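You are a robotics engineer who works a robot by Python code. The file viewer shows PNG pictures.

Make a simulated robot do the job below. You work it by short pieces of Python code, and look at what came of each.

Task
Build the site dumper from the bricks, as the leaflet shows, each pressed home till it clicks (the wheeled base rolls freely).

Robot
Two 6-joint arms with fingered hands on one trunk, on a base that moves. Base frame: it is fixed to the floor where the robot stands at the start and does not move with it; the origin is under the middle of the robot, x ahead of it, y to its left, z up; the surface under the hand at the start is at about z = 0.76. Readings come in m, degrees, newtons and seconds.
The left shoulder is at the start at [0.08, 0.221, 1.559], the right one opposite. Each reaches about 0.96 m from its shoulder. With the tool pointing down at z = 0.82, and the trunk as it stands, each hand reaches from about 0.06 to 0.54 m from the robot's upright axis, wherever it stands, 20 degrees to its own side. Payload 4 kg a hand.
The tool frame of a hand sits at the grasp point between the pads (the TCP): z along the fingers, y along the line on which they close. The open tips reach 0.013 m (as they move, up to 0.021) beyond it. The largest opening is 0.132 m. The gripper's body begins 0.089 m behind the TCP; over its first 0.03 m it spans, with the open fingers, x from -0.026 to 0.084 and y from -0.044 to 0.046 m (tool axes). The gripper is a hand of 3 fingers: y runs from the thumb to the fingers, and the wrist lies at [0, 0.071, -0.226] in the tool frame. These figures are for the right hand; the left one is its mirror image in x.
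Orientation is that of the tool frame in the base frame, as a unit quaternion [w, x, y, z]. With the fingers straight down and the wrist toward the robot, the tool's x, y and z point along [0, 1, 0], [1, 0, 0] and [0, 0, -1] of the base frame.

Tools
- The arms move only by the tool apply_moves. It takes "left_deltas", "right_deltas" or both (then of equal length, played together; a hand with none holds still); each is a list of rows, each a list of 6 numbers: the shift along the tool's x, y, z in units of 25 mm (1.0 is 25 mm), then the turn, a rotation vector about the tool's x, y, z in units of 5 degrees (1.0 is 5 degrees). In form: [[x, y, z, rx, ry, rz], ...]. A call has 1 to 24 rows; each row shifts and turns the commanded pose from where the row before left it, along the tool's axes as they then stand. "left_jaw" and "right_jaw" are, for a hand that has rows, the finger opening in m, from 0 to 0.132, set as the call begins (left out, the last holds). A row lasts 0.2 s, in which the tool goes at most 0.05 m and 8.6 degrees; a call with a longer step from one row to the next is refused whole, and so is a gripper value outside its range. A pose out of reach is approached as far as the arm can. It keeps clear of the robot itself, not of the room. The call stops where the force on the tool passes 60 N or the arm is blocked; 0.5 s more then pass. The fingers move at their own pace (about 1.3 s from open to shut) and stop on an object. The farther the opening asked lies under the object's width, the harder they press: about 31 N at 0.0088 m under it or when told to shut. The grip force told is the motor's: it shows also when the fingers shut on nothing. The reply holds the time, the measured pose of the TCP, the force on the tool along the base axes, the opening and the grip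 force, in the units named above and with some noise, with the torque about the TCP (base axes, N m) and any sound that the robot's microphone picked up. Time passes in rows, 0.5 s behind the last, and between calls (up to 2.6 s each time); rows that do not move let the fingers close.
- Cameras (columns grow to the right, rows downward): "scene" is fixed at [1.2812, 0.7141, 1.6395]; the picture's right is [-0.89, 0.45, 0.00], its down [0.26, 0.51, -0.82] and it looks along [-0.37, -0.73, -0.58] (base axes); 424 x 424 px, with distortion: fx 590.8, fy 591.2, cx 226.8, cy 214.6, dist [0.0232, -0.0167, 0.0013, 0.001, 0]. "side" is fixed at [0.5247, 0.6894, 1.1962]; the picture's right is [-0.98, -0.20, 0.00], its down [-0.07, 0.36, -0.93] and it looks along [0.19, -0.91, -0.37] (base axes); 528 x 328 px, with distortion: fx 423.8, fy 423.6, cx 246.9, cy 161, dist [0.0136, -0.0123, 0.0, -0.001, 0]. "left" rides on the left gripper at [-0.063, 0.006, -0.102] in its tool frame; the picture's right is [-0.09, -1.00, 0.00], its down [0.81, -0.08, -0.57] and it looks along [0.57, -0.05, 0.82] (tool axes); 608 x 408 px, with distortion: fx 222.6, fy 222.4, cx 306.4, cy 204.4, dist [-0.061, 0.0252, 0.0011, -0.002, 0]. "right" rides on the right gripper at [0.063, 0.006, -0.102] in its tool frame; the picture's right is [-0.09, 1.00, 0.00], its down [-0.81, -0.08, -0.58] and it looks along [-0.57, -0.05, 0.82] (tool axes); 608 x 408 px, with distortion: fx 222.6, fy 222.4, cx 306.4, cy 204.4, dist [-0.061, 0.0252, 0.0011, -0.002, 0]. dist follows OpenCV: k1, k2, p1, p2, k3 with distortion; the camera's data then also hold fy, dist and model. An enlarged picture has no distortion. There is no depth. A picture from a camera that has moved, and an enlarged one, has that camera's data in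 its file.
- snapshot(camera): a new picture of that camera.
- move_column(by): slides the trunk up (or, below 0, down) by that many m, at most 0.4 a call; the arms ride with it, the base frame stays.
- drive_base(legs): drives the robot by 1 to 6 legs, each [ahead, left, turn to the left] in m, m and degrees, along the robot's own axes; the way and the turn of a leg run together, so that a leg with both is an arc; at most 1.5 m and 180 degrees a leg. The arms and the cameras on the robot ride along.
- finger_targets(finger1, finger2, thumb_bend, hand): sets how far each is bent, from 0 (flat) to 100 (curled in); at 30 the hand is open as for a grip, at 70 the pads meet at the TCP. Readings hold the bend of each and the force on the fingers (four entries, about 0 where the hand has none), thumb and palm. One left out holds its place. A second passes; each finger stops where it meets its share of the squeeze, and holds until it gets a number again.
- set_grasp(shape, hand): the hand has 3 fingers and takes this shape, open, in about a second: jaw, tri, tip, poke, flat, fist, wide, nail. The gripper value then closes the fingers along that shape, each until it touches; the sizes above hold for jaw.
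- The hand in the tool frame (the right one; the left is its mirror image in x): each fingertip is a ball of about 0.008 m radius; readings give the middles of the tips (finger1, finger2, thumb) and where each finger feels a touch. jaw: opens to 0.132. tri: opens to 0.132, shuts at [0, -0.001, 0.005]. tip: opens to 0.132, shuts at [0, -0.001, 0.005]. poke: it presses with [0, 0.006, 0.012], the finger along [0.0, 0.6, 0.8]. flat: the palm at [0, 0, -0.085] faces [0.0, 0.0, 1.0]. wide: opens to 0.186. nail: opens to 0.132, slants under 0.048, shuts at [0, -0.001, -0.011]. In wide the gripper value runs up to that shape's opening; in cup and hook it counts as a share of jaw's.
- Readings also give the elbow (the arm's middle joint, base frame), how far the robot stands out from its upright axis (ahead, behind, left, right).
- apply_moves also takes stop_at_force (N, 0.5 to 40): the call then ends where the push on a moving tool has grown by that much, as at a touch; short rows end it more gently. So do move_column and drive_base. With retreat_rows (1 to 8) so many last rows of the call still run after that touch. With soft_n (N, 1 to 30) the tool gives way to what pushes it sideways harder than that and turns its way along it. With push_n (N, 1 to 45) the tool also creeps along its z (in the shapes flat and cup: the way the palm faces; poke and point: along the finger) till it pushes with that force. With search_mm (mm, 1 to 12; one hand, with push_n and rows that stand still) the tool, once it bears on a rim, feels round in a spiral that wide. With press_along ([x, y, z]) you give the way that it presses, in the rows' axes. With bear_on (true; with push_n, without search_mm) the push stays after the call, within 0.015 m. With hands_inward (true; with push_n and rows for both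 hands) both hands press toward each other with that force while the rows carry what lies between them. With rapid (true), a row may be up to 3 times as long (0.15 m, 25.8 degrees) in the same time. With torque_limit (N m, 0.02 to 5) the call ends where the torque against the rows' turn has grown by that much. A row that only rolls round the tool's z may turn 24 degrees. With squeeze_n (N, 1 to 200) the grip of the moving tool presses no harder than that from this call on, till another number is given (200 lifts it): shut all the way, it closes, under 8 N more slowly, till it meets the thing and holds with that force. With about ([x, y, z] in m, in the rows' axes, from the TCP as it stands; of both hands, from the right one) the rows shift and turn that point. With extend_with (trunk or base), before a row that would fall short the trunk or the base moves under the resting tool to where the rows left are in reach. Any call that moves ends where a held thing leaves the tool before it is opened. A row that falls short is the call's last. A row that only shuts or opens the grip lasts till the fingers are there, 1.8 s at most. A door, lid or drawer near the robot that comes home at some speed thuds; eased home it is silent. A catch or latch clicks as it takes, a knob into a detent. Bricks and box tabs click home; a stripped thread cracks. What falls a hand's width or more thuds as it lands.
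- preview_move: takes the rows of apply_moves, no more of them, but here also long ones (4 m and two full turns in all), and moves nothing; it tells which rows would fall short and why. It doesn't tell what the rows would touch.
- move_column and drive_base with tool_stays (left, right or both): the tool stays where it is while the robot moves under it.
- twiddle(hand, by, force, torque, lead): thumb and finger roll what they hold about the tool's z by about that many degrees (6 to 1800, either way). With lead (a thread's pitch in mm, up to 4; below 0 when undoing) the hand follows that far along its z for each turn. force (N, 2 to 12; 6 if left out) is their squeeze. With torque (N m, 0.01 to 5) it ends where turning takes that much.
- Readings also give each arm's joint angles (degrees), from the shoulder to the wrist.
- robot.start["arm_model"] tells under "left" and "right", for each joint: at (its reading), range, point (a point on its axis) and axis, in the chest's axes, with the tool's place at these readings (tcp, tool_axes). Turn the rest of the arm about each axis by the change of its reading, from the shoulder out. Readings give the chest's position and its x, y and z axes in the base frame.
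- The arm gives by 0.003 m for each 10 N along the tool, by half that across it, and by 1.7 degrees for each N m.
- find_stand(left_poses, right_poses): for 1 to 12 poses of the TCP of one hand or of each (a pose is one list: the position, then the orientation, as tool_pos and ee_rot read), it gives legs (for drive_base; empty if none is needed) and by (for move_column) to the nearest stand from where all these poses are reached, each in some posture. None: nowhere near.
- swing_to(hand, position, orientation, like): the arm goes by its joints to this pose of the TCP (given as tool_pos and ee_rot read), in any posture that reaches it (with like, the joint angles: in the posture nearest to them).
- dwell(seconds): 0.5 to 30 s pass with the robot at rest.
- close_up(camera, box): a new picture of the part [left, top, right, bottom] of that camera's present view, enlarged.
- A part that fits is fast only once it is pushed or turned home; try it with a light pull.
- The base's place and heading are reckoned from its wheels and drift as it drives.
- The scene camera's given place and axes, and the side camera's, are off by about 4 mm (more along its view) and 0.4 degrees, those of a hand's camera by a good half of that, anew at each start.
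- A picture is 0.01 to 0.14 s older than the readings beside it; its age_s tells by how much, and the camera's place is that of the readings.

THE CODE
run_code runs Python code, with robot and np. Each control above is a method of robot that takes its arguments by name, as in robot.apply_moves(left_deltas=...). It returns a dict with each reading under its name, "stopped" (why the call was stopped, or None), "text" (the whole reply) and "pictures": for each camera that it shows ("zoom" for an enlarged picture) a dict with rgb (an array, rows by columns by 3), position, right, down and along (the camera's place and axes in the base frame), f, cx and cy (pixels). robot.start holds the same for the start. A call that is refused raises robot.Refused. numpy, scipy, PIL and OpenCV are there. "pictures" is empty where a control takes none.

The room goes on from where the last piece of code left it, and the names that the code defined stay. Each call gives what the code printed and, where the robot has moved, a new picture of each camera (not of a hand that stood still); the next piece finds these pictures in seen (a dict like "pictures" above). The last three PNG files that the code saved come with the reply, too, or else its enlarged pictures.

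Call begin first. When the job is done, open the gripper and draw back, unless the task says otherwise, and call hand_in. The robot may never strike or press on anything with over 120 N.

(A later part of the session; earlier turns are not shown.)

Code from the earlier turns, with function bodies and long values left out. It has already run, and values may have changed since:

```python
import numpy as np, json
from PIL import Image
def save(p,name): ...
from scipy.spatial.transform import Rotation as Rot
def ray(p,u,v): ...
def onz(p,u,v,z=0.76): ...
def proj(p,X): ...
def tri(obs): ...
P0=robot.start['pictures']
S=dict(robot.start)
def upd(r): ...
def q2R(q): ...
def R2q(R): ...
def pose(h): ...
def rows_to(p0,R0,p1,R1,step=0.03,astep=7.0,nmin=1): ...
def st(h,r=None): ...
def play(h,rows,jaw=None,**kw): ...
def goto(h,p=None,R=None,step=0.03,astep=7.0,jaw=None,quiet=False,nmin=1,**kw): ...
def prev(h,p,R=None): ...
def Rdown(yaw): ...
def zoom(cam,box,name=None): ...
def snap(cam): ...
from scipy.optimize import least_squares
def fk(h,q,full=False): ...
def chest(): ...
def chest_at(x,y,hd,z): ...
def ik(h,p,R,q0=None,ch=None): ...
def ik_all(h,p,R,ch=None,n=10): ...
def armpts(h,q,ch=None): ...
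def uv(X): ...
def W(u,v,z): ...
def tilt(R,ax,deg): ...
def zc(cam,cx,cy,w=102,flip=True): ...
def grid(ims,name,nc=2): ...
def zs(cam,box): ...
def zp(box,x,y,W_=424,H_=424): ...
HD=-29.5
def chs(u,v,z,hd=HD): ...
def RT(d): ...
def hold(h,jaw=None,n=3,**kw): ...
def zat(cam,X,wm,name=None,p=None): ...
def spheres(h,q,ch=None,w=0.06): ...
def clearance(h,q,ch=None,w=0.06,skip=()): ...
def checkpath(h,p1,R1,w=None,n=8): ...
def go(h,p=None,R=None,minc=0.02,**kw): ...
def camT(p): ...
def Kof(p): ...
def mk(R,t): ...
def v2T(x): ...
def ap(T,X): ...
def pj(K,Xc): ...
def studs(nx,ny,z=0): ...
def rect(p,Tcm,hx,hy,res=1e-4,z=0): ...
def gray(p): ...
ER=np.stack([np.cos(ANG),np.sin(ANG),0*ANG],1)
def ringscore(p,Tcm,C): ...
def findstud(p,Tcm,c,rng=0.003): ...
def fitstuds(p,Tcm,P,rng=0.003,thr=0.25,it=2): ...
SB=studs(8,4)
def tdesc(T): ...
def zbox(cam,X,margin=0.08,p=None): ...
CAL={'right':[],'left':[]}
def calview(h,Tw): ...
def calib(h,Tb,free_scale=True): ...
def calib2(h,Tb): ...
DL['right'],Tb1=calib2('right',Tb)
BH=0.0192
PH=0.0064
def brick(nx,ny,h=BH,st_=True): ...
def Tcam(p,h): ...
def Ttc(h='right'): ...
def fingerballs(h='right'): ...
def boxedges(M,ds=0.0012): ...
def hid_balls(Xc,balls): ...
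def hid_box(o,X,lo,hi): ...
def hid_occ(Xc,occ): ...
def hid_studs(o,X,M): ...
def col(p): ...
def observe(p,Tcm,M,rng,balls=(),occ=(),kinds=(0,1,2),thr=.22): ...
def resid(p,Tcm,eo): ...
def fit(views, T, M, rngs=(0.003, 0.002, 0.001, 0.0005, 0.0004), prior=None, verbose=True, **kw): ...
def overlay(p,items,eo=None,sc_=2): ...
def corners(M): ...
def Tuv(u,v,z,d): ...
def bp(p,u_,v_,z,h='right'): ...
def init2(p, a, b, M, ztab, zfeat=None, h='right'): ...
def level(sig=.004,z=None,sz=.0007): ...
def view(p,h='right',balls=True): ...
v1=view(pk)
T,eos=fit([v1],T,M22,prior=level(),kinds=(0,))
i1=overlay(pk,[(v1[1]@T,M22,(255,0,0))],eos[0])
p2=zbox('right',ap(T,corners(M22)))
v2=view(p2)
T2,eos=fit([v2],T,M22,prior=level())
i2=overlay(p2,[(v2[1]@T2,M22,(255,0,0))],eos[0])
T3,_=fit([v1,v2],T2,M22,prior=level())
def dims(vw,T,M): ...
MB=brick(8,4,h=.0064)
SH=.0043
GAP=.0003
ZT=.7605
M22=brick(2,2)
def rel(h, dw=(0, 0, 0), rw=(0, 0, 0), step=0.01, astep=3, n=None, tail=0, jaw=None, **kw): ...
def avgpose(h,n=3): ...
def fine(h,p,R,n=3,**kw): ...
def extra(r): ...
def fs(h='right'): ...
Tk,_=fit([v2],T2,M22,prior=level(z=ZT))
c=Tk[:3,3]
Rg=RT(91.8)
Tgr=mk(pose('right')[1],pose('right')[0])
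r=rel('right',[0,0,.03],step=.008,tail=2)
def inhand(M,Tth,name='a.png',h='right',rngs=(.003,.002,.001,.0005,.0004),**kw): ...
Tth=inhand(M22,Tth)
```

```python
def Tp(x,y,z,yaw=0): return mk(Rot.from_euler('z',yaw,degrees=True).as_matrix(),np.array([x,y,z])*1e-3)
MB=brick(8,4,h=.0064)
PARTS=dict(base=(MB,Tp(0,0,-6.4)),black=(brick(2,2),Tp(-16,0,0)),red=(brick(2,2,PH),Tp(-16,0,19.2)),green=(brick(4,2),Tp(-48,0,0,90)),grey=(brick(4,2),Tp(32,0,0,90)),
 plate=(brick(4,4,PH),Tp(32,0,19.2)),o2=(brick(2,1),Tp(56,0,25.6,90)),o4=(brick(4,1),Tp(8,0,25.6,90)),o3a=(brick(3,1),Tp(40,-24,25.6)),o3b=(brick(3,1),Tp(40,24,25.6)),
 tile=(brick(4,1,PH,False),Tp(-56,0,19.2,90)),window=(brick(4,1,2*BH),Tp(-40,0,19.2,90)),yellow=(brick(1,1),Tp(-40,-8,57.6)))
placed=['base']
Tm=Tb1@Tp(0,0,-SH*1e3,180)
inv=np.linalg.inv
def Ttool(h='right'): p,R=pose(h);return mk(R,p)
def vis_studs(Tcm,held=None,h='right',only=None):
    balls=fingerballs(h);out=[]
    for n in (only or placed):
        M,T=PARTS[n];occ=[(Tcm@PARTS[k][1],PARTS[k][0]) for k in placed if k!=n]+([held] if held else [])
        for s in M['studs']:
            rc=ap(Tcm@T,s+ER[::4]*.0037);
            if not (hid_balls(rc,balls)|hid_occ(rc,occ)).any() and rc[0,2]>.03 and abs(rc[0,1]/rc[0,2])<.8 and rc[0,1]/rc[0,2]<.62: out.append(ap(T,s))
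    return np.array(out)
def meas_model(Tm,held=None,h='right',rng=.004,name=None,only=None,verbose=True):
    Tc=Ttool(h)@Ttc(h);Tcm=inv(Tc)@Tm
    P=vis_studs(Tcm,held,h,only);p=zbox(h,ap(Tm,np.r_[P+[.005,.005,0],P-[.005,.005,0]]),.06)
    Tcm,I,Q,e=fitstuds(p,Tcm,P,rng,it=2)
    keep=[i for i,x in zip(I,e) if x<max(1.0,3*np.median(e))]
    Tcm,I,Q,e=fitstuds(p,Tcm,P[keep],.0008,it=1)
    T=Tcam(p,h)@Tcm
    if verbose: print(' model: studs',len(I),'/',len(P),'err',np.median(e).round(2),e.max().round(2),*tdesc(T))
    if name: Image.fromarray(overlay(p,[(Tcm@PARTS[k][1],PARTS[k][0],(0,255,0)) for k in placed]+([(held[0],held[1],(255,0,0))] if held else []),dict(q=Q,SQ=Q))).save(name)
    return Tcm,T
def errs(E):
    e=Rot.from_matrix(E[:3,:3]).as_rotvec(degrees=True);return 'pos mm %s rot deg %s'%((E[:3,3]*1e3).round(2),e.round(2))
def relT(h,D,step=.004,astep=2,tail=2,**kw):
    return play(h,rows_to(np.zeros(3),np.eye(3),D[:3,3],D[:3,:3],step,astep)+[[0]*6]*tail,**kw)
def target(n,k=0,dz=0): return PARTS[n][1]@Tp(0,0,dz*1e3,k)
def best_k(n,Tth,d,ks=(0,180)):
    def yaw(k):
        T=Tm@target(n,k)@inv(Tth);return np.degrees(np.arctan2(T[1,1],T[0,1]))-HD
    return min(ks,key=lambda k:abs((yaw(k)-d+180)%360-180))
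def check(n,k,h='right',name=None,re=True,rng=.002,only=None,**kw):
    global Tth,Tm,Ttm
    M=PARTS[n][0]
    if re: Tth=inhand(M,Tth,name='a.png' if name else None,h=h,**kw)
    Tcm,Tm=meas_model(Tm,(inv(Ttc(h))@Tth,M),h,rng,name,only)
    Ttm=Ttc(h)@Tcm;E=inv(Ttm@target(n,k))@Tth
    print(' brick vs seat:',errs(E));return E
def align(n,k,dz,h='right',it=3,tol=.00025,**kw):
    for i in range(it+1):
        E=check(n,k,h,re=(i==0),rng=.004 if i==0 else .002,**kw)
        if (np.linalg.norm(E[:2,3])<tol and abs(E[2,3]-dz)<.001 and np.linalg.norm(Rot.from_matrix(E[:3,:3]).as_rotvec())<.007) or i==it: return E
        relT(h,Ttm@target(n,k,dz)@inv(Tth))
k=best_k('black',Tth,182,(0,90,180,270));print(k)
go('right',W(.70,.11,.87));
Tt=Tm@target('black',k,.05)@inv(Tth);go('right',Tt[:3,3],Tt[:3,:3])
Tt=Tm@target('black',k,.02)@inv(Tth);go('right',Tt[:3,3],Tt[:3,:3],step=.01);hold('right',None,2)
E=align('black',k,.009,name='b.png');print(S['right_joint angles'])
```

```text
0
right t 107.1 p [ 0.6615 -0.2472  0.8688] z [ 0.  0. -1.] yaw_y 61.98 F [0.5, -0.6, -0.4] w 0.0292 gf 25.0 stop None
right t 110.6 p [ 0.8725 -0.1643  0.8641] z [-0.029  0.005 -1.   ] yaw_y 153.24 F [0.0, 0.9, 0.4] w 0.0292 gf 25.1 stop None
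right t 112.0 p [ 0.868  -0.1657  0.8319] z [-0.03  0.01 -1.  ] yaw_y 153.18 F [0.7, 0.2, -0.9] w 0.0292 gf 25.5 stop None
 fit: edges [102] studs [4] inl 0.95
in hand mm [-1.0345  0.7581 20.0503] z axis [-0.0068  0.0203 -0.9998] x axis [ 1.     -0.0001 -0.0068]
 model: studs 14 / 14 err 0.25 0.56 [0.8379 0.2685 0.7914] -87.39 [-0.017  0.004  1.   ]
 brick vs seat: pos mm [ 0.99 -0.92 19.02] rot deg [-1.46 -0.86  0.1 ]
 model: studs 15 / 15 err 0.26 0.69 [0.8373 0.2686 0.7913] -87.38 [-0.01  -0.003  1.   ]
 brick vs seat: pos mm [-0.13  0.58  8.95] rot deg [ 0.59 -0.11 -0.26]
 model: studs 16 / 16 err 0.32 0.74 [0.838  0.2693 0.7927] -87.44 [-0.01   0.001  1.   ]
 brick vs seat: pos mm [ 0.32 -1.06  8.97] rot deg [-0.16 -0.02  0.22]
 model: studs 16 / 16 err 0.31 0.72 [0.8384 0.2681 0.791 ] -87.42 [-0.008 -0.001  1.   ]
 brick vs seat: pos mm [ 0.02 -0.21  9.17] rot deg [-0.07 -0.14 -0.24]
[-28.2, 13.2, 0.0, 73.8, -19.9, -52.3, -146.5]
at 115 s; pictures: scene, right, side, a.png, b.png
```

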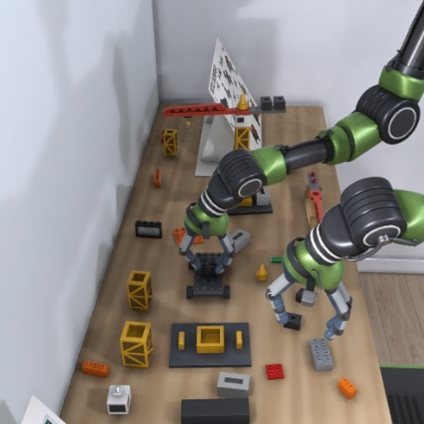

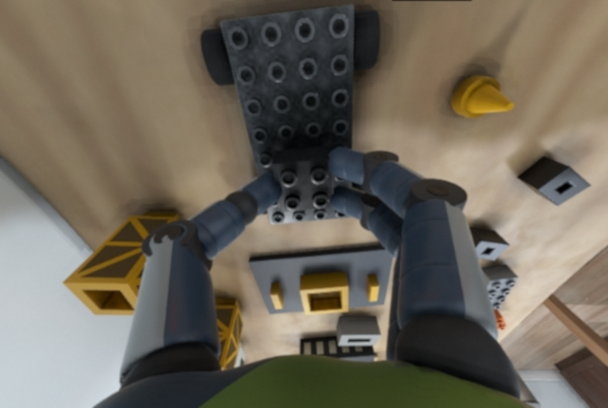

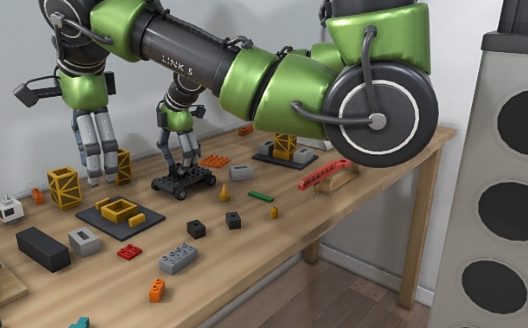

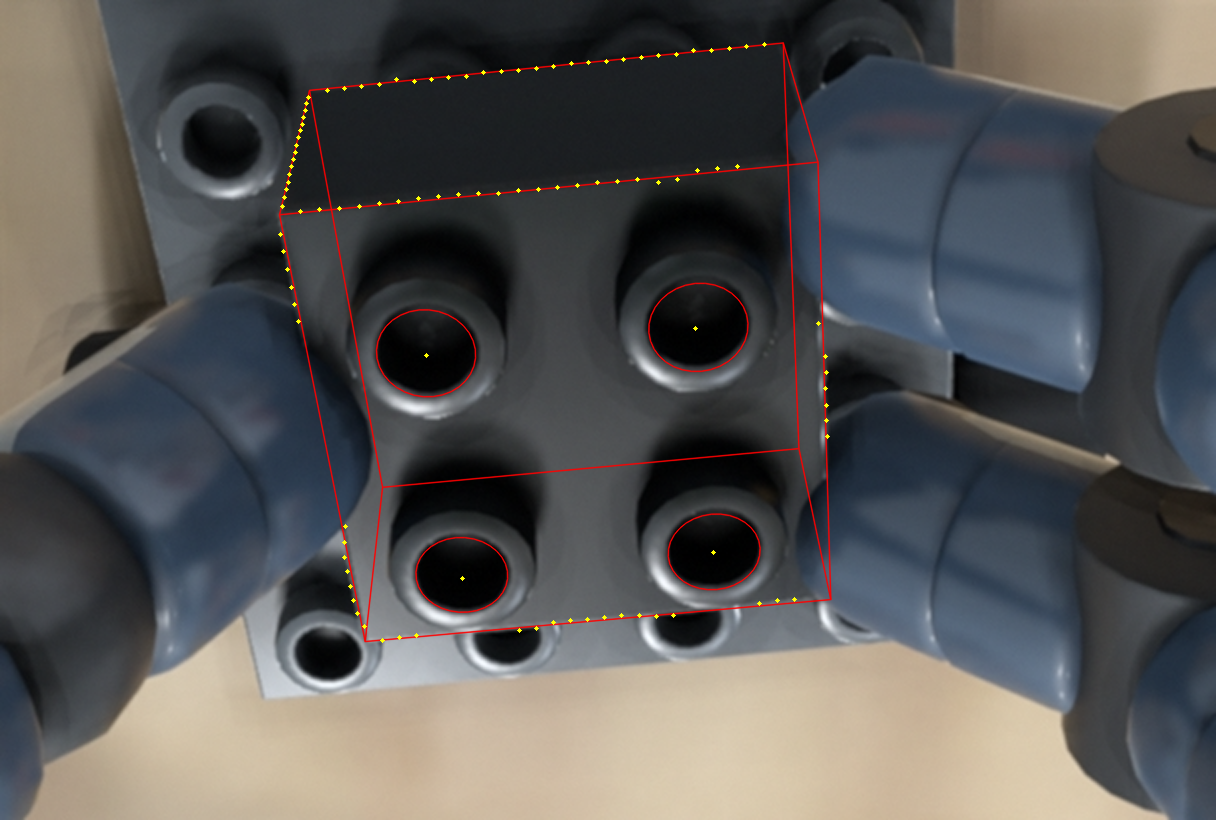

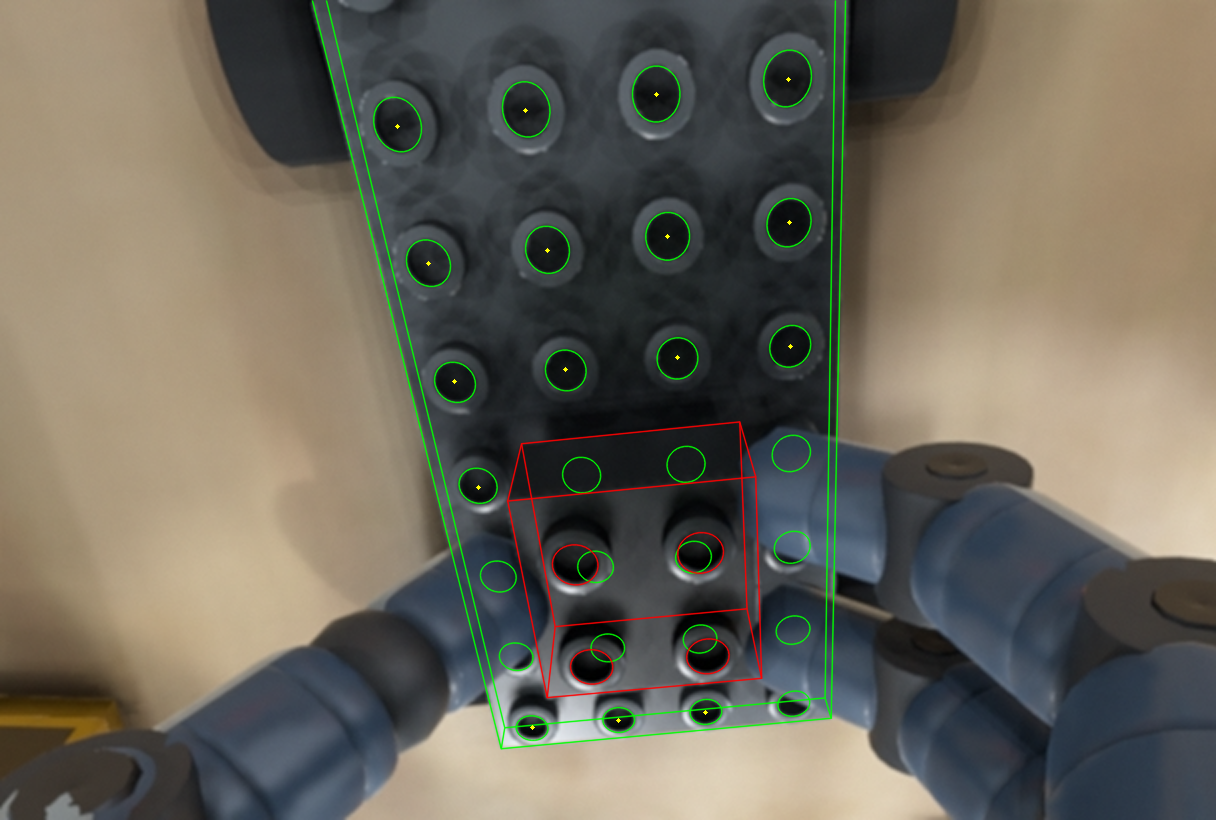

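```python
r=rel('right',[0,0,-.003],step=.001,tail=2,stop_at_force=3);fs();print(r['stopped'],extra(r))
E=check('black',k,re=False)
r=rel('right',[0,0,-.006],step=.001,tail=2,stop_at_force=4);fs();print(r['stopped'],extra(r))
E=check('black',k,name='b.png')
```

```text
F [0.2, -0.8, -0.1] M [0.03, 0.01, -0.01] w 0.0293 gf 25.2 ff [11.4, 11.6, 0.0, 0.0, 23.1, 0.0] tips [[0.0122, 0.0208, 0.0038], [-0.0116, 0.0212, 0.0047], [0.0013, -0.0221, 0.003]] uv [0.8365 0.2835 0.8194]
None ["right joints allow a turn about the tool's z of: [130.0, -10.0]"]
 model: studs 16 / 16 err 0.33 0.86 [0.8366 0.2688 0.7922] -87.41 [-0.01  -0.001  1.   ]
 brick vs seat: pos mm [ 0.03 -0.3   6.76] rot deg [-0.15 -0.06 -0.27]
STOPPED stopped in row 7 (right hand): the force on the tool changed by as much as was asked; the commanded pose now lies on the row's line, as far along as the tool got
  F [0.2, -0.3, 0.1] M [0.0, -0.01, 0.02] w 0.0294 gf 25.1 ff [11.8, 11.7, 0.1, 0.0, 23.7, 0.0] tips [[0.0122, 0.0208, 0.0038], [-0.0116, 0.0212, 0.0047], [0.0013, -0.0221, 0.003]] uv [0.8363 0.284  0.8152]
stopped in row 7 (right hand): the force on the tool changed by as much as was asked; the commanded pose now lies on the row's line, as far along as the tool got ["right joints allow a turn about the tool's z of: [120.0, -10.0]", "stopped in row 7 (right hand): the force on the tool changed by as much as was asked; the commanded pose now lies on the row's line, as far along as the tool got"]
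 fit: edges [105] studs [4] inl 0.97
in hand mm [-0.7878  0.3922 19.421 ] z axis [-0.0067 -0.002  -1.    ] x axis [ 0.9999 -0.0086 -0.0067]
 model: studs 16 / 16 err 0.24 0.87 [0.8375 0.2673 0.7907] -87.4 [-0.003 -0.005  1.   ]
 brick vs seat: pos mm [ 0.25 -0.18  3.94] rot deg [-1.06 -0.06  0.22]
at 118 s; pictures: scene, right, side, a.png, b.png
```

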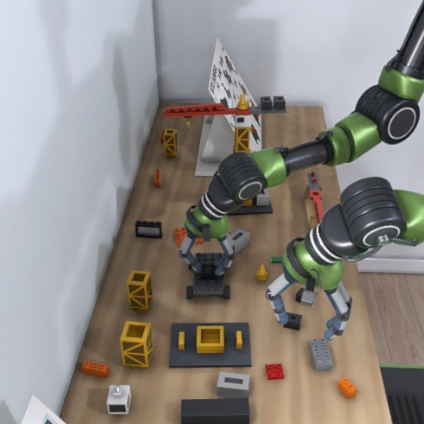

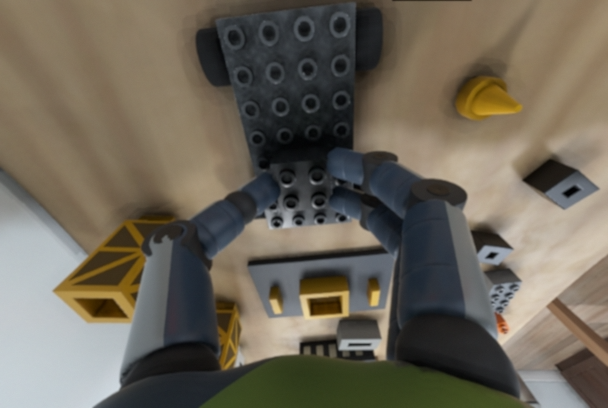

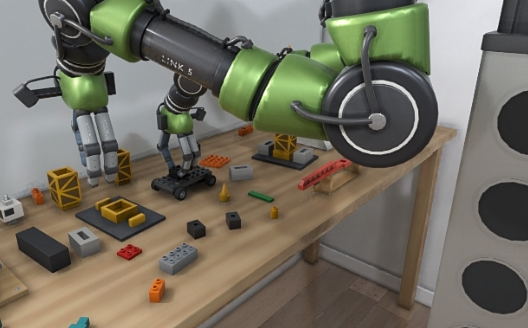

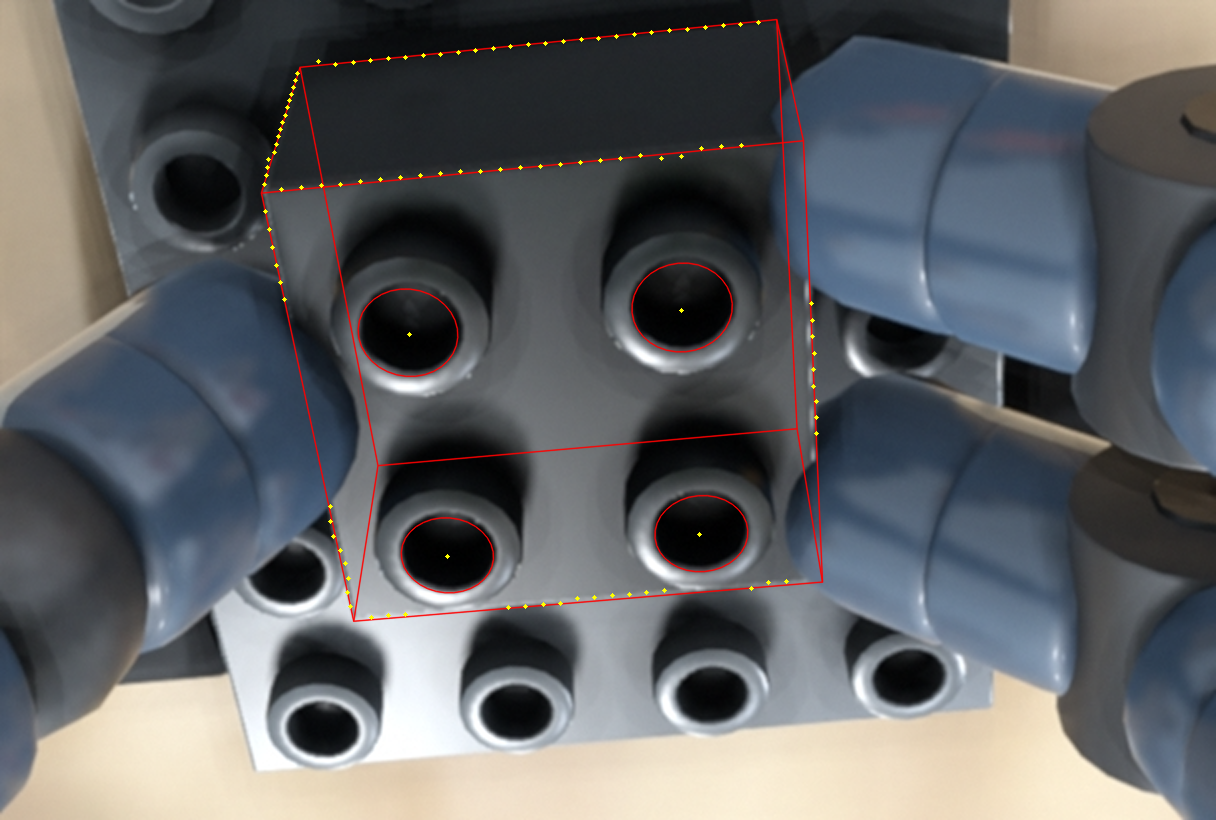

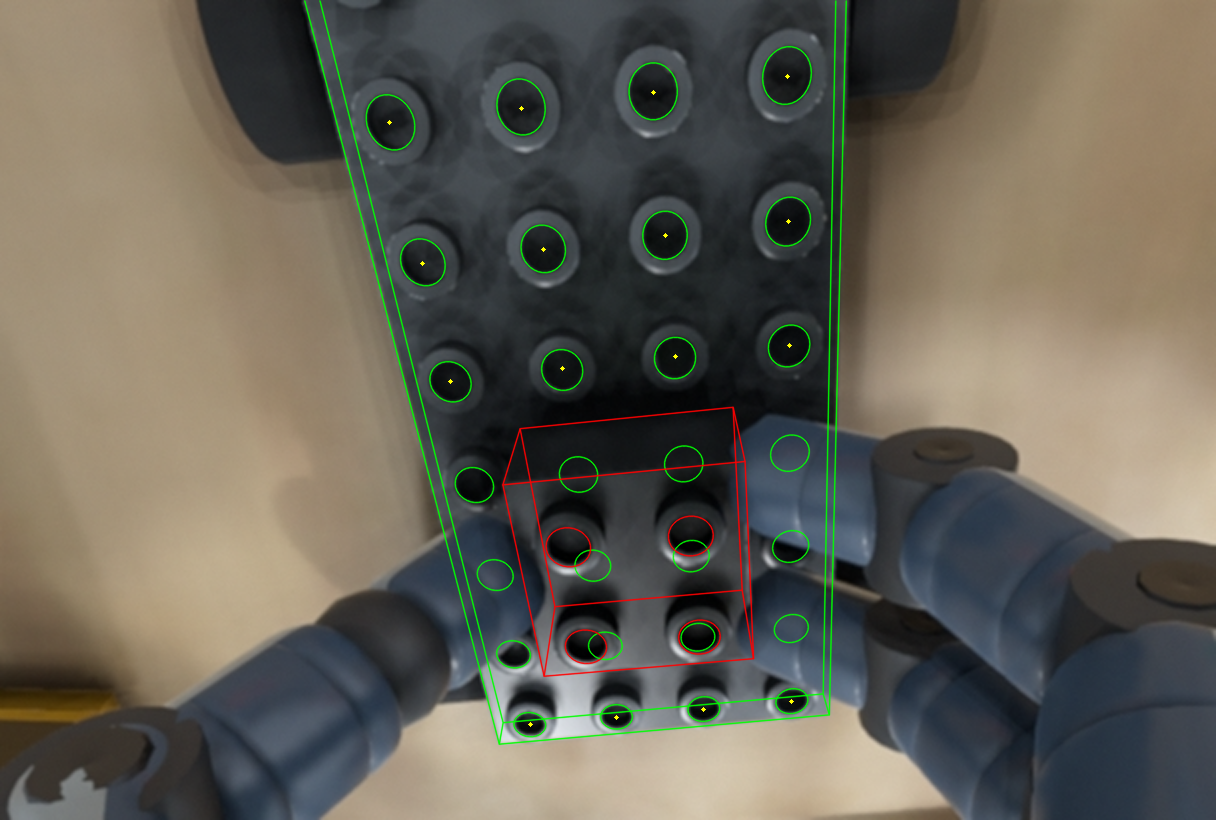

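```python
def snd(r): return [l for l in extra(r) if 'joints allow' not in l]
def press(h='right',dz=.0015,nmax=12,fmax=25,dirn=(0,0,-1)):
    for i in range(nmax):
        r=rel(h,np.array(dirn)*dz,n=1,tail=2);F=S[h+'_contact_force']
        print(i,'z %.4f'%S[h+'_tool_pos'][2],'F',F,'w',S[h+'_grip_width'],'tipz',[t[2] for t in S[h+'_fingertips']],snd(r))
        if 'click' in r['text'].lower() or F[2]>fmax or r['stopped']: break
    return r
r=press(fmax=20)
E=check('black',k,name='b.png')
```

```text
0 z 0.8150 F [0.0, -0.3, 3.8] w 0.0294 tipz [0.0038, 0.0047, 0.003] []
1 z 0.8147 F [-0.2, 0.1, 5.8] w 0.0295 tipz [0.0038, 0.0047, 0.003] []
2 z 0.8154 F [-1.8, 1.5, 8.9] w 0.0296 tipz [0.0038, 0.0047, 0.003] []
3 z 0.8130 F [-0.1, 0.4, 8.8] w 0.0296 tipz [0.0038, 0.0047, 0.003] []
4 z 0.8128 F [-0.2, 0.3, 8.7] w 0.0296 tipz [0.0038, 0.0047, 0.003] []
5 z 0.8113 F [-3.4, 1.3, 11.9] w 0.0299 tipz [0.0038, 0.0047, 0.0032] ['heard: click']
 fit: edges [106] studs [4] inl 0.95
in hand mm [-0.6915  0.7289 18.5536] z axis [-0.0119 -0.0084 -0.9999] x axis [ 0.9999 -0.008  -0.0118]
 model: studs 15 / 16 err 0.77 2.1 [0.8382 0.269  0.7894] -87.59 [0.043 0.088 0.995]
 brick vs seat: pos mm [-0.06 -0.33  4.64] rot deg [-1.1   5.67  0.45]
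at 123 s; pictures: scene, right, side, a.png, b.png
```

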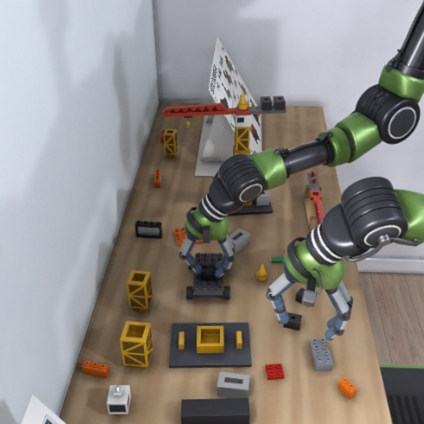

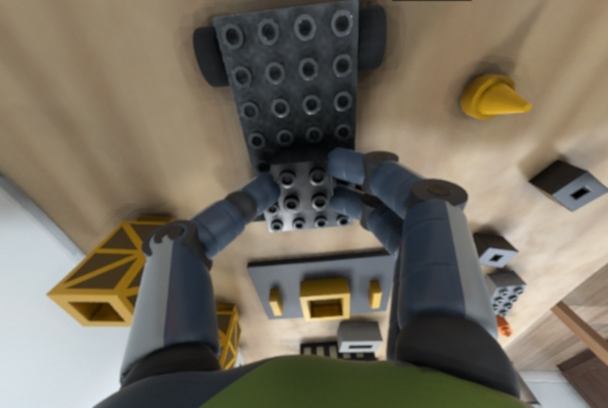

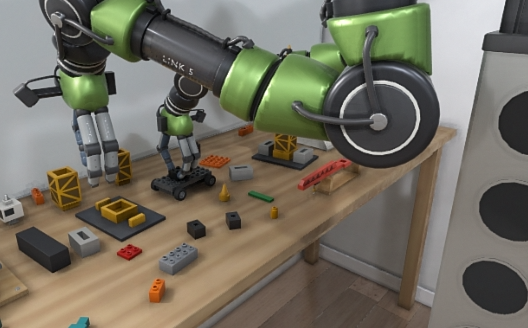

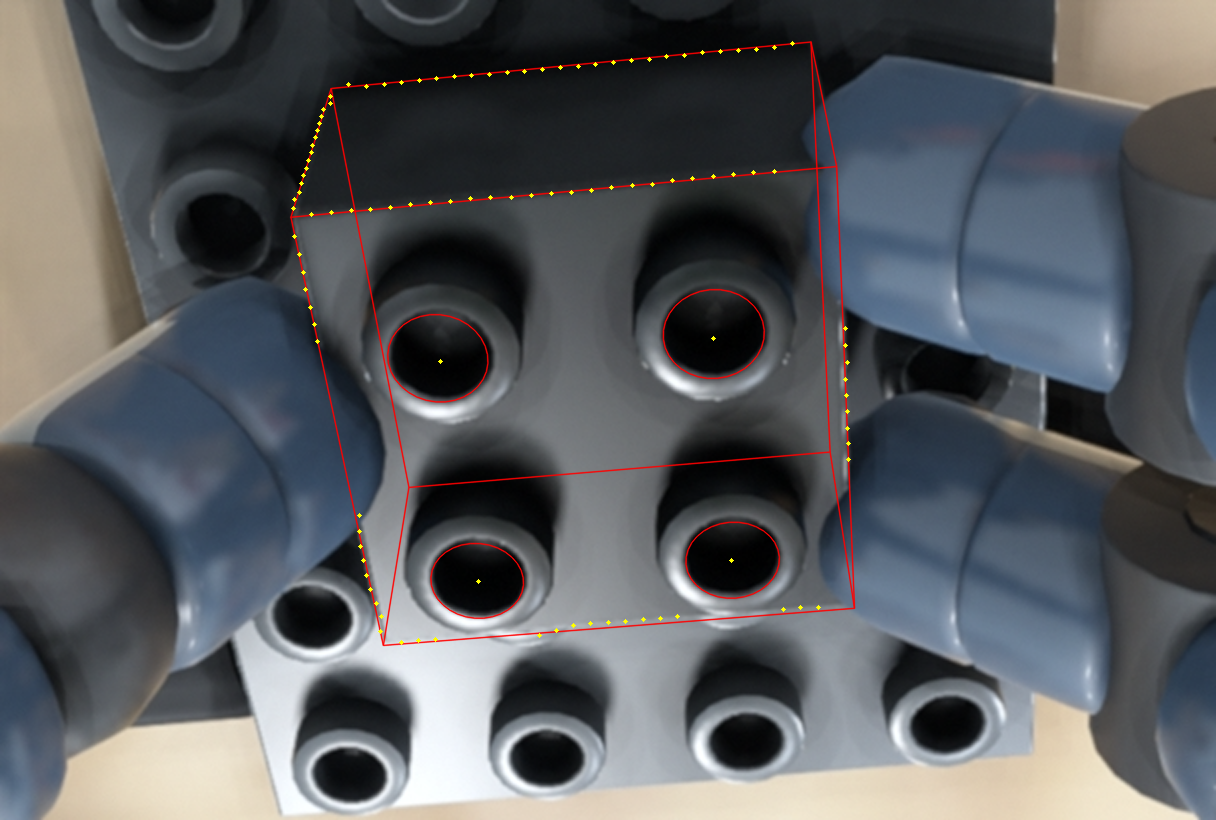

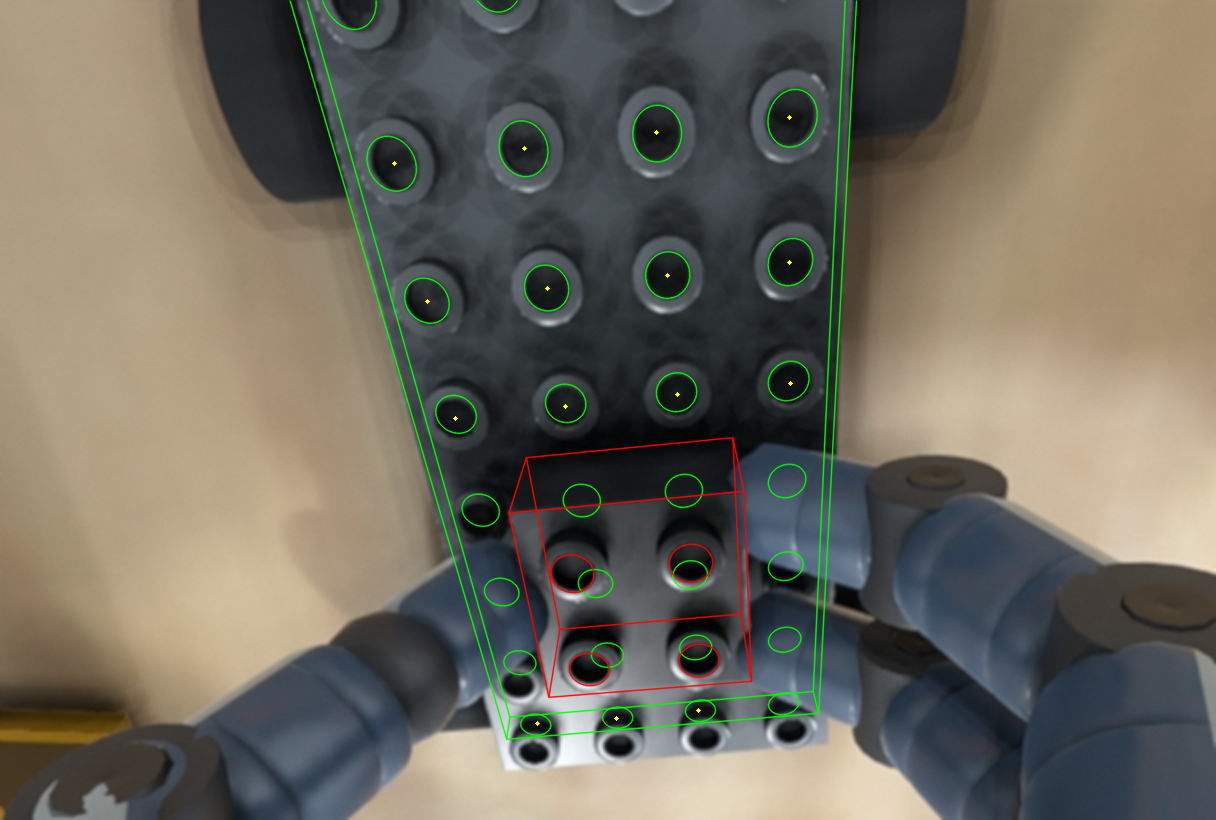

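```python
def coarse(p,Tcm,P,rng,yaws=(0,)):
    best=(-9,None);K=Kof(p);H,Wd=p['rgb'].shape[:2];c=P.mean(0)*[1,1,0]
    for yw in yaws:
        Ty=mk(np.eye(3),c)@Tp(0,0,0,yw)@mk(np.eye(3),-c)
        a=np.arange(-rng,rng+1e-5,.0005);G=np.stack(np.meshgrid(a,a),-1).reshape(-1,2);G=np.c_[G,0*G[:,0]]
        tot=sum(np.maximum(ringscore(p,Tcm@Ty,s+G),0)**2 for s in P)
        if tot.max()>best[0]: best=(tot.max(),Tcm@Ty@mk(np.eye(3),G[tot.argmax()]))
    return best[1]
def flat(T):
    return mk(Rot.from_euler('z',np.arctan2(T[1,0],T[0,0])).as_matrix(),[T[0,3],T[1,3],ZM])
ZM=.7918
def meas_model(Tm,held=None,h='right',rng=.004,name=None,only=None,verbose=True,yaws=(0,)):
    Tc=Ttool(h)@Ttc(h);Tcm=inv(Tc)@flat(Tm)
    P=vis_studs(Tcm,held,h,only);p=zbox(h,ap(Tm,np.r_[P+[.005,.005,0],P-[.005,.005,0]]),.08)
    Tcm=coarse(p,Tcm,P,max(rng,.004),yaws);P=vis_studs(Tcm,held,h,only)
    Tcm,I,Q,e=fitstuds(p,Tcm,P,.0012,it=2)
    keep=[i for i,x in zip(I,e) if x<max(1.0,3*np.median(e))]
    Tcm,I,Q,e=fitstuds(p,Tcm,P[keep],.0008,it=1)
    T=Tcam(p,h)@Tcm
    if verbose: print(' model: studs',len(I),'/',len(P),'err',np.median(e).round(2),e.max().round(2),*tdesc(T))
    if name: Image.fromarray(overlay(p,[(Tcm@PARTS[k][1],PARTS[k][0],(0,255,0)) for k in placed]+([(held[0],held[1],(255,0,0))] if held else []),dict(q=Q,SQ=Q))).save(name)
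    global lastp;lastp=p
    return Tcm,T
E=check('black',k,re=False)
def unload(h='right'):
    for i in range(4):
        F=S[h+'_contact_force'][2]
        if F<2.5: break
        rel(h,[0,0,min(.004,(F-1)*.0003)],n=1,tail=2)
def release(w,up=.03,h='right'):
    unload(h);r=hold(h,w,5);print('released',S[h+'_contact_force'],snd(r))
    r=rel(h,[0,0,up],step=.006,tail=1);print(snd(r))
def verify(n,name='b.png',h='right'):
    global Tm
    Tcm,Tm=meas_model(Tm,None,h,.006,name,only=[k for k in placed if k!=n])
    M,T=PARTS[n];p=zbox(h,ap(Tm@T,corners(M)),.15)
    T2,eos=fit([(p,Tcm,fingerballs(h))],T,M,rngs=(.002,.001,.0005,.0004),occ=[(Tcm@PARTS[k][1],PARTS[k][0]) for k in placed if k!=n],kinds=(0,2))
    print(' VERIFY',n,errs(inv(T)@T2));Image.fromarray(overlay(p,[(Tcm@T,M,(0,255,0))])).save('a.png')
release(.046,.03);placed.append('black');hold('right',.08,4);verify('black')
```

```text
model: studs 16 / 16 err 0.22 0.76 [0.8381 0.2696 0.7915] -87.37 [-0.002 -0.003  1.   ]
 brick vs seat: pos mm [ 0.2 -0.2  0.9] rot deg [-1.07 -0.15  0.19]
released [1.4, -0.7, -0.6] []
[]
 model: studs 23 / 23 err 0.13 0.92 [0.8383 0.2689 0.793 ] -87.46 [-0.003 -0.002  1.   ]
 fit: edges [131] studs [4] inl 0.91
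 VERIFY black pos mm [ 1.03 -0.56  1.46] rot deg [-2.02 -1.66 -0.29]
at 130 s; pictures: scene, right, side, b.png, a.png
```

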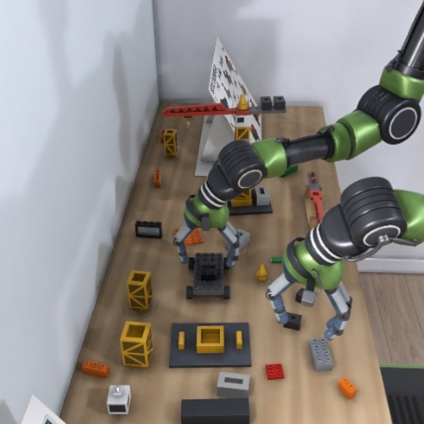

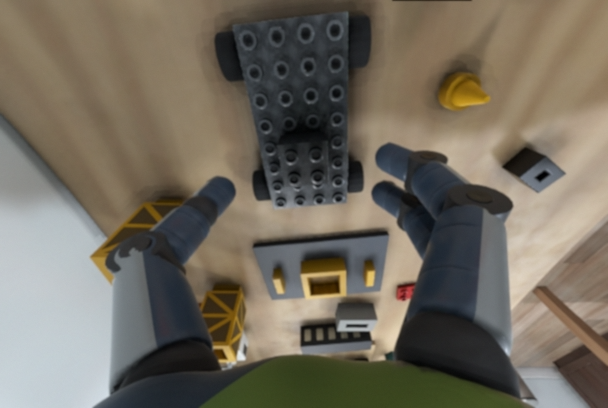

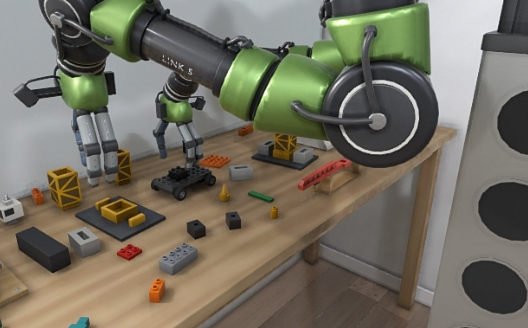

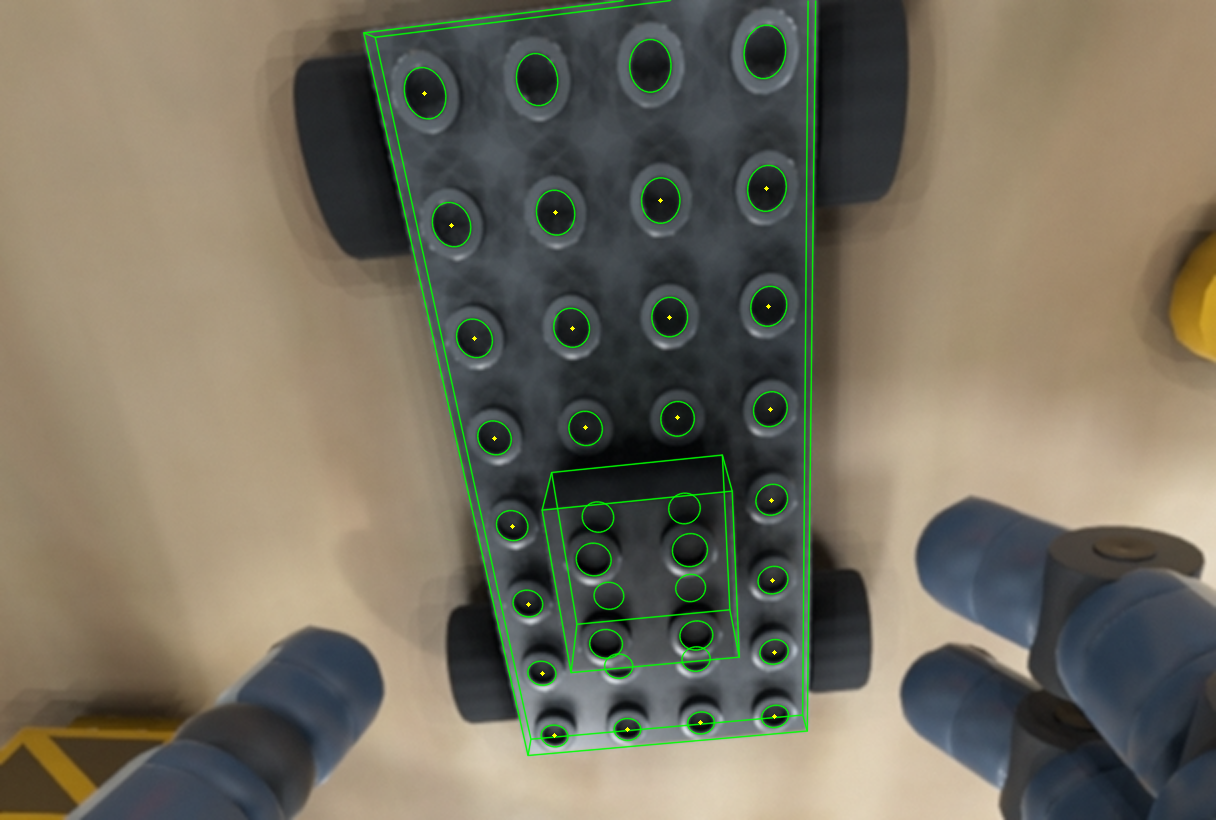

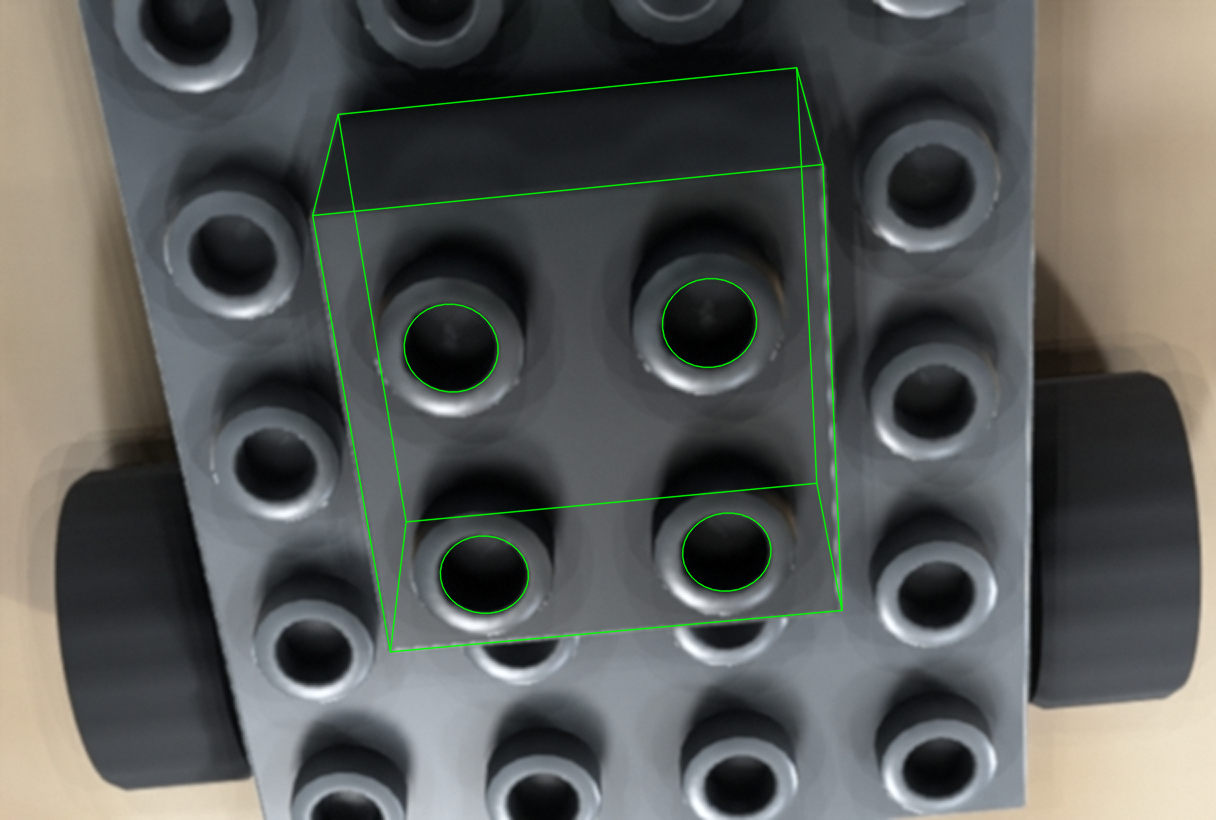

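```python
def verify(n,name='b.png',h='right'):
    global Tm
    Tcm,Tm=meas_model(Tm,None,h,.006,name,only=[k for k in placed if k!=n])
    M,T=PARTS[n];p=zbox(h,ap(Tm@T,corners(M)),.15);K=Kof(p);out=[]
    for s in M['studs']:
        if hid_balls(ap(Tcm@T,s+ER[::4]*.0036),fingerballs(h)).any(): continue
        f=findstud(p,Tcm@T,s,.003)
        if f is None: continue
        q0=pj(K,ap(Tcm@T,s));g=pj(K,ap(Tcm@T,s+[0,0,.001]))-q0;d=f[0]-q0;dz=d@g/(g@g)
        out.append((round(float(dz),2),round(float(np.linalg.norm(d-dz*g)/(K[0,0]/ap(Tcm@T,s)[2]/1e3)),2)))
    print(' VERIFY',n,'(height over seat, sideways) mm per stud:',out);Image.fromarray(overlay(p,[(Tcm@T,M,(0,255,0))])).save('a.png')
verify('black')
for px in[(335,385),(478,222),(385,375)]: print('furniture leg',uv(onz(P0['left'],*px,0)))
go('left',W(.52,.72,1.0),RT(185));go('left',W(.38,.84,1.0),RT(225));print(S['left_joint angles'])
go('right',W(.80,.33,.93),RT(180));go('right',W(.66,.50,.88),RT(180),jaw=.1);hold('right',None,2);print(S['right_joint angles'])
pk=zat('right',W(.64,.515,.77),.24,'c.png')
```

```text
model: studs 23 / 23 err 0.11 0.89 [0.8383 0.2689 0.793 ] -87.46 [-0.003 -0.002  1.   ]
 VERIFY black (height over seat, sideways) mm per stud: [(0.89, 0.29), (0.88, 0.11), (1.22, 0.26), (0.82, 0.09)]
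furniture leg [-2.1007  3.2397  0.    ]
furniture leg [-0.8708  0.2682  0.    ]
furniture leg [-2.4184  2.5369  0.    ]
left t 132.0 p [0.8055 0.3697 0.9988] z [ 0.  0. -1.] yaw_y 155.66 F [0.2, -0.3, 0.7] w 0.0594 gf 0.0 stop None
left t 134.7 p [0.7472 0.5421 1.0037] z [ 0.004 -0.001 -1.   ] yaw_y -164.56 F [-1.5, -0.8, 0.2] w 0.0594 gf 0.1 stop None
[96.0, -9.3, 0.0, 130.3, 30.3, -92.7, 138.2]
right t 136.9 p [ 0.8558 -0.1067  0.9278] z [ 0.004  0.    -1.   ] yaw_y 150.51 F [-0.4, -0.1, -0.4] w 0.0805 gf 0.2 stop None
right t 139.0 p [0.8204 0.1115 0.8819] z [ 0.  0. -1.] yaw_y 150.41 F [-0.3, 0.0, -0.8] w 0.1006 gf 0.0 stop None
[-62.7, 18.0, 0.0, 76.9, -35.9, -76.9, -114.4]
at 140 s; pictures: scene, right, left, side, b.png, a.png, c.png
```

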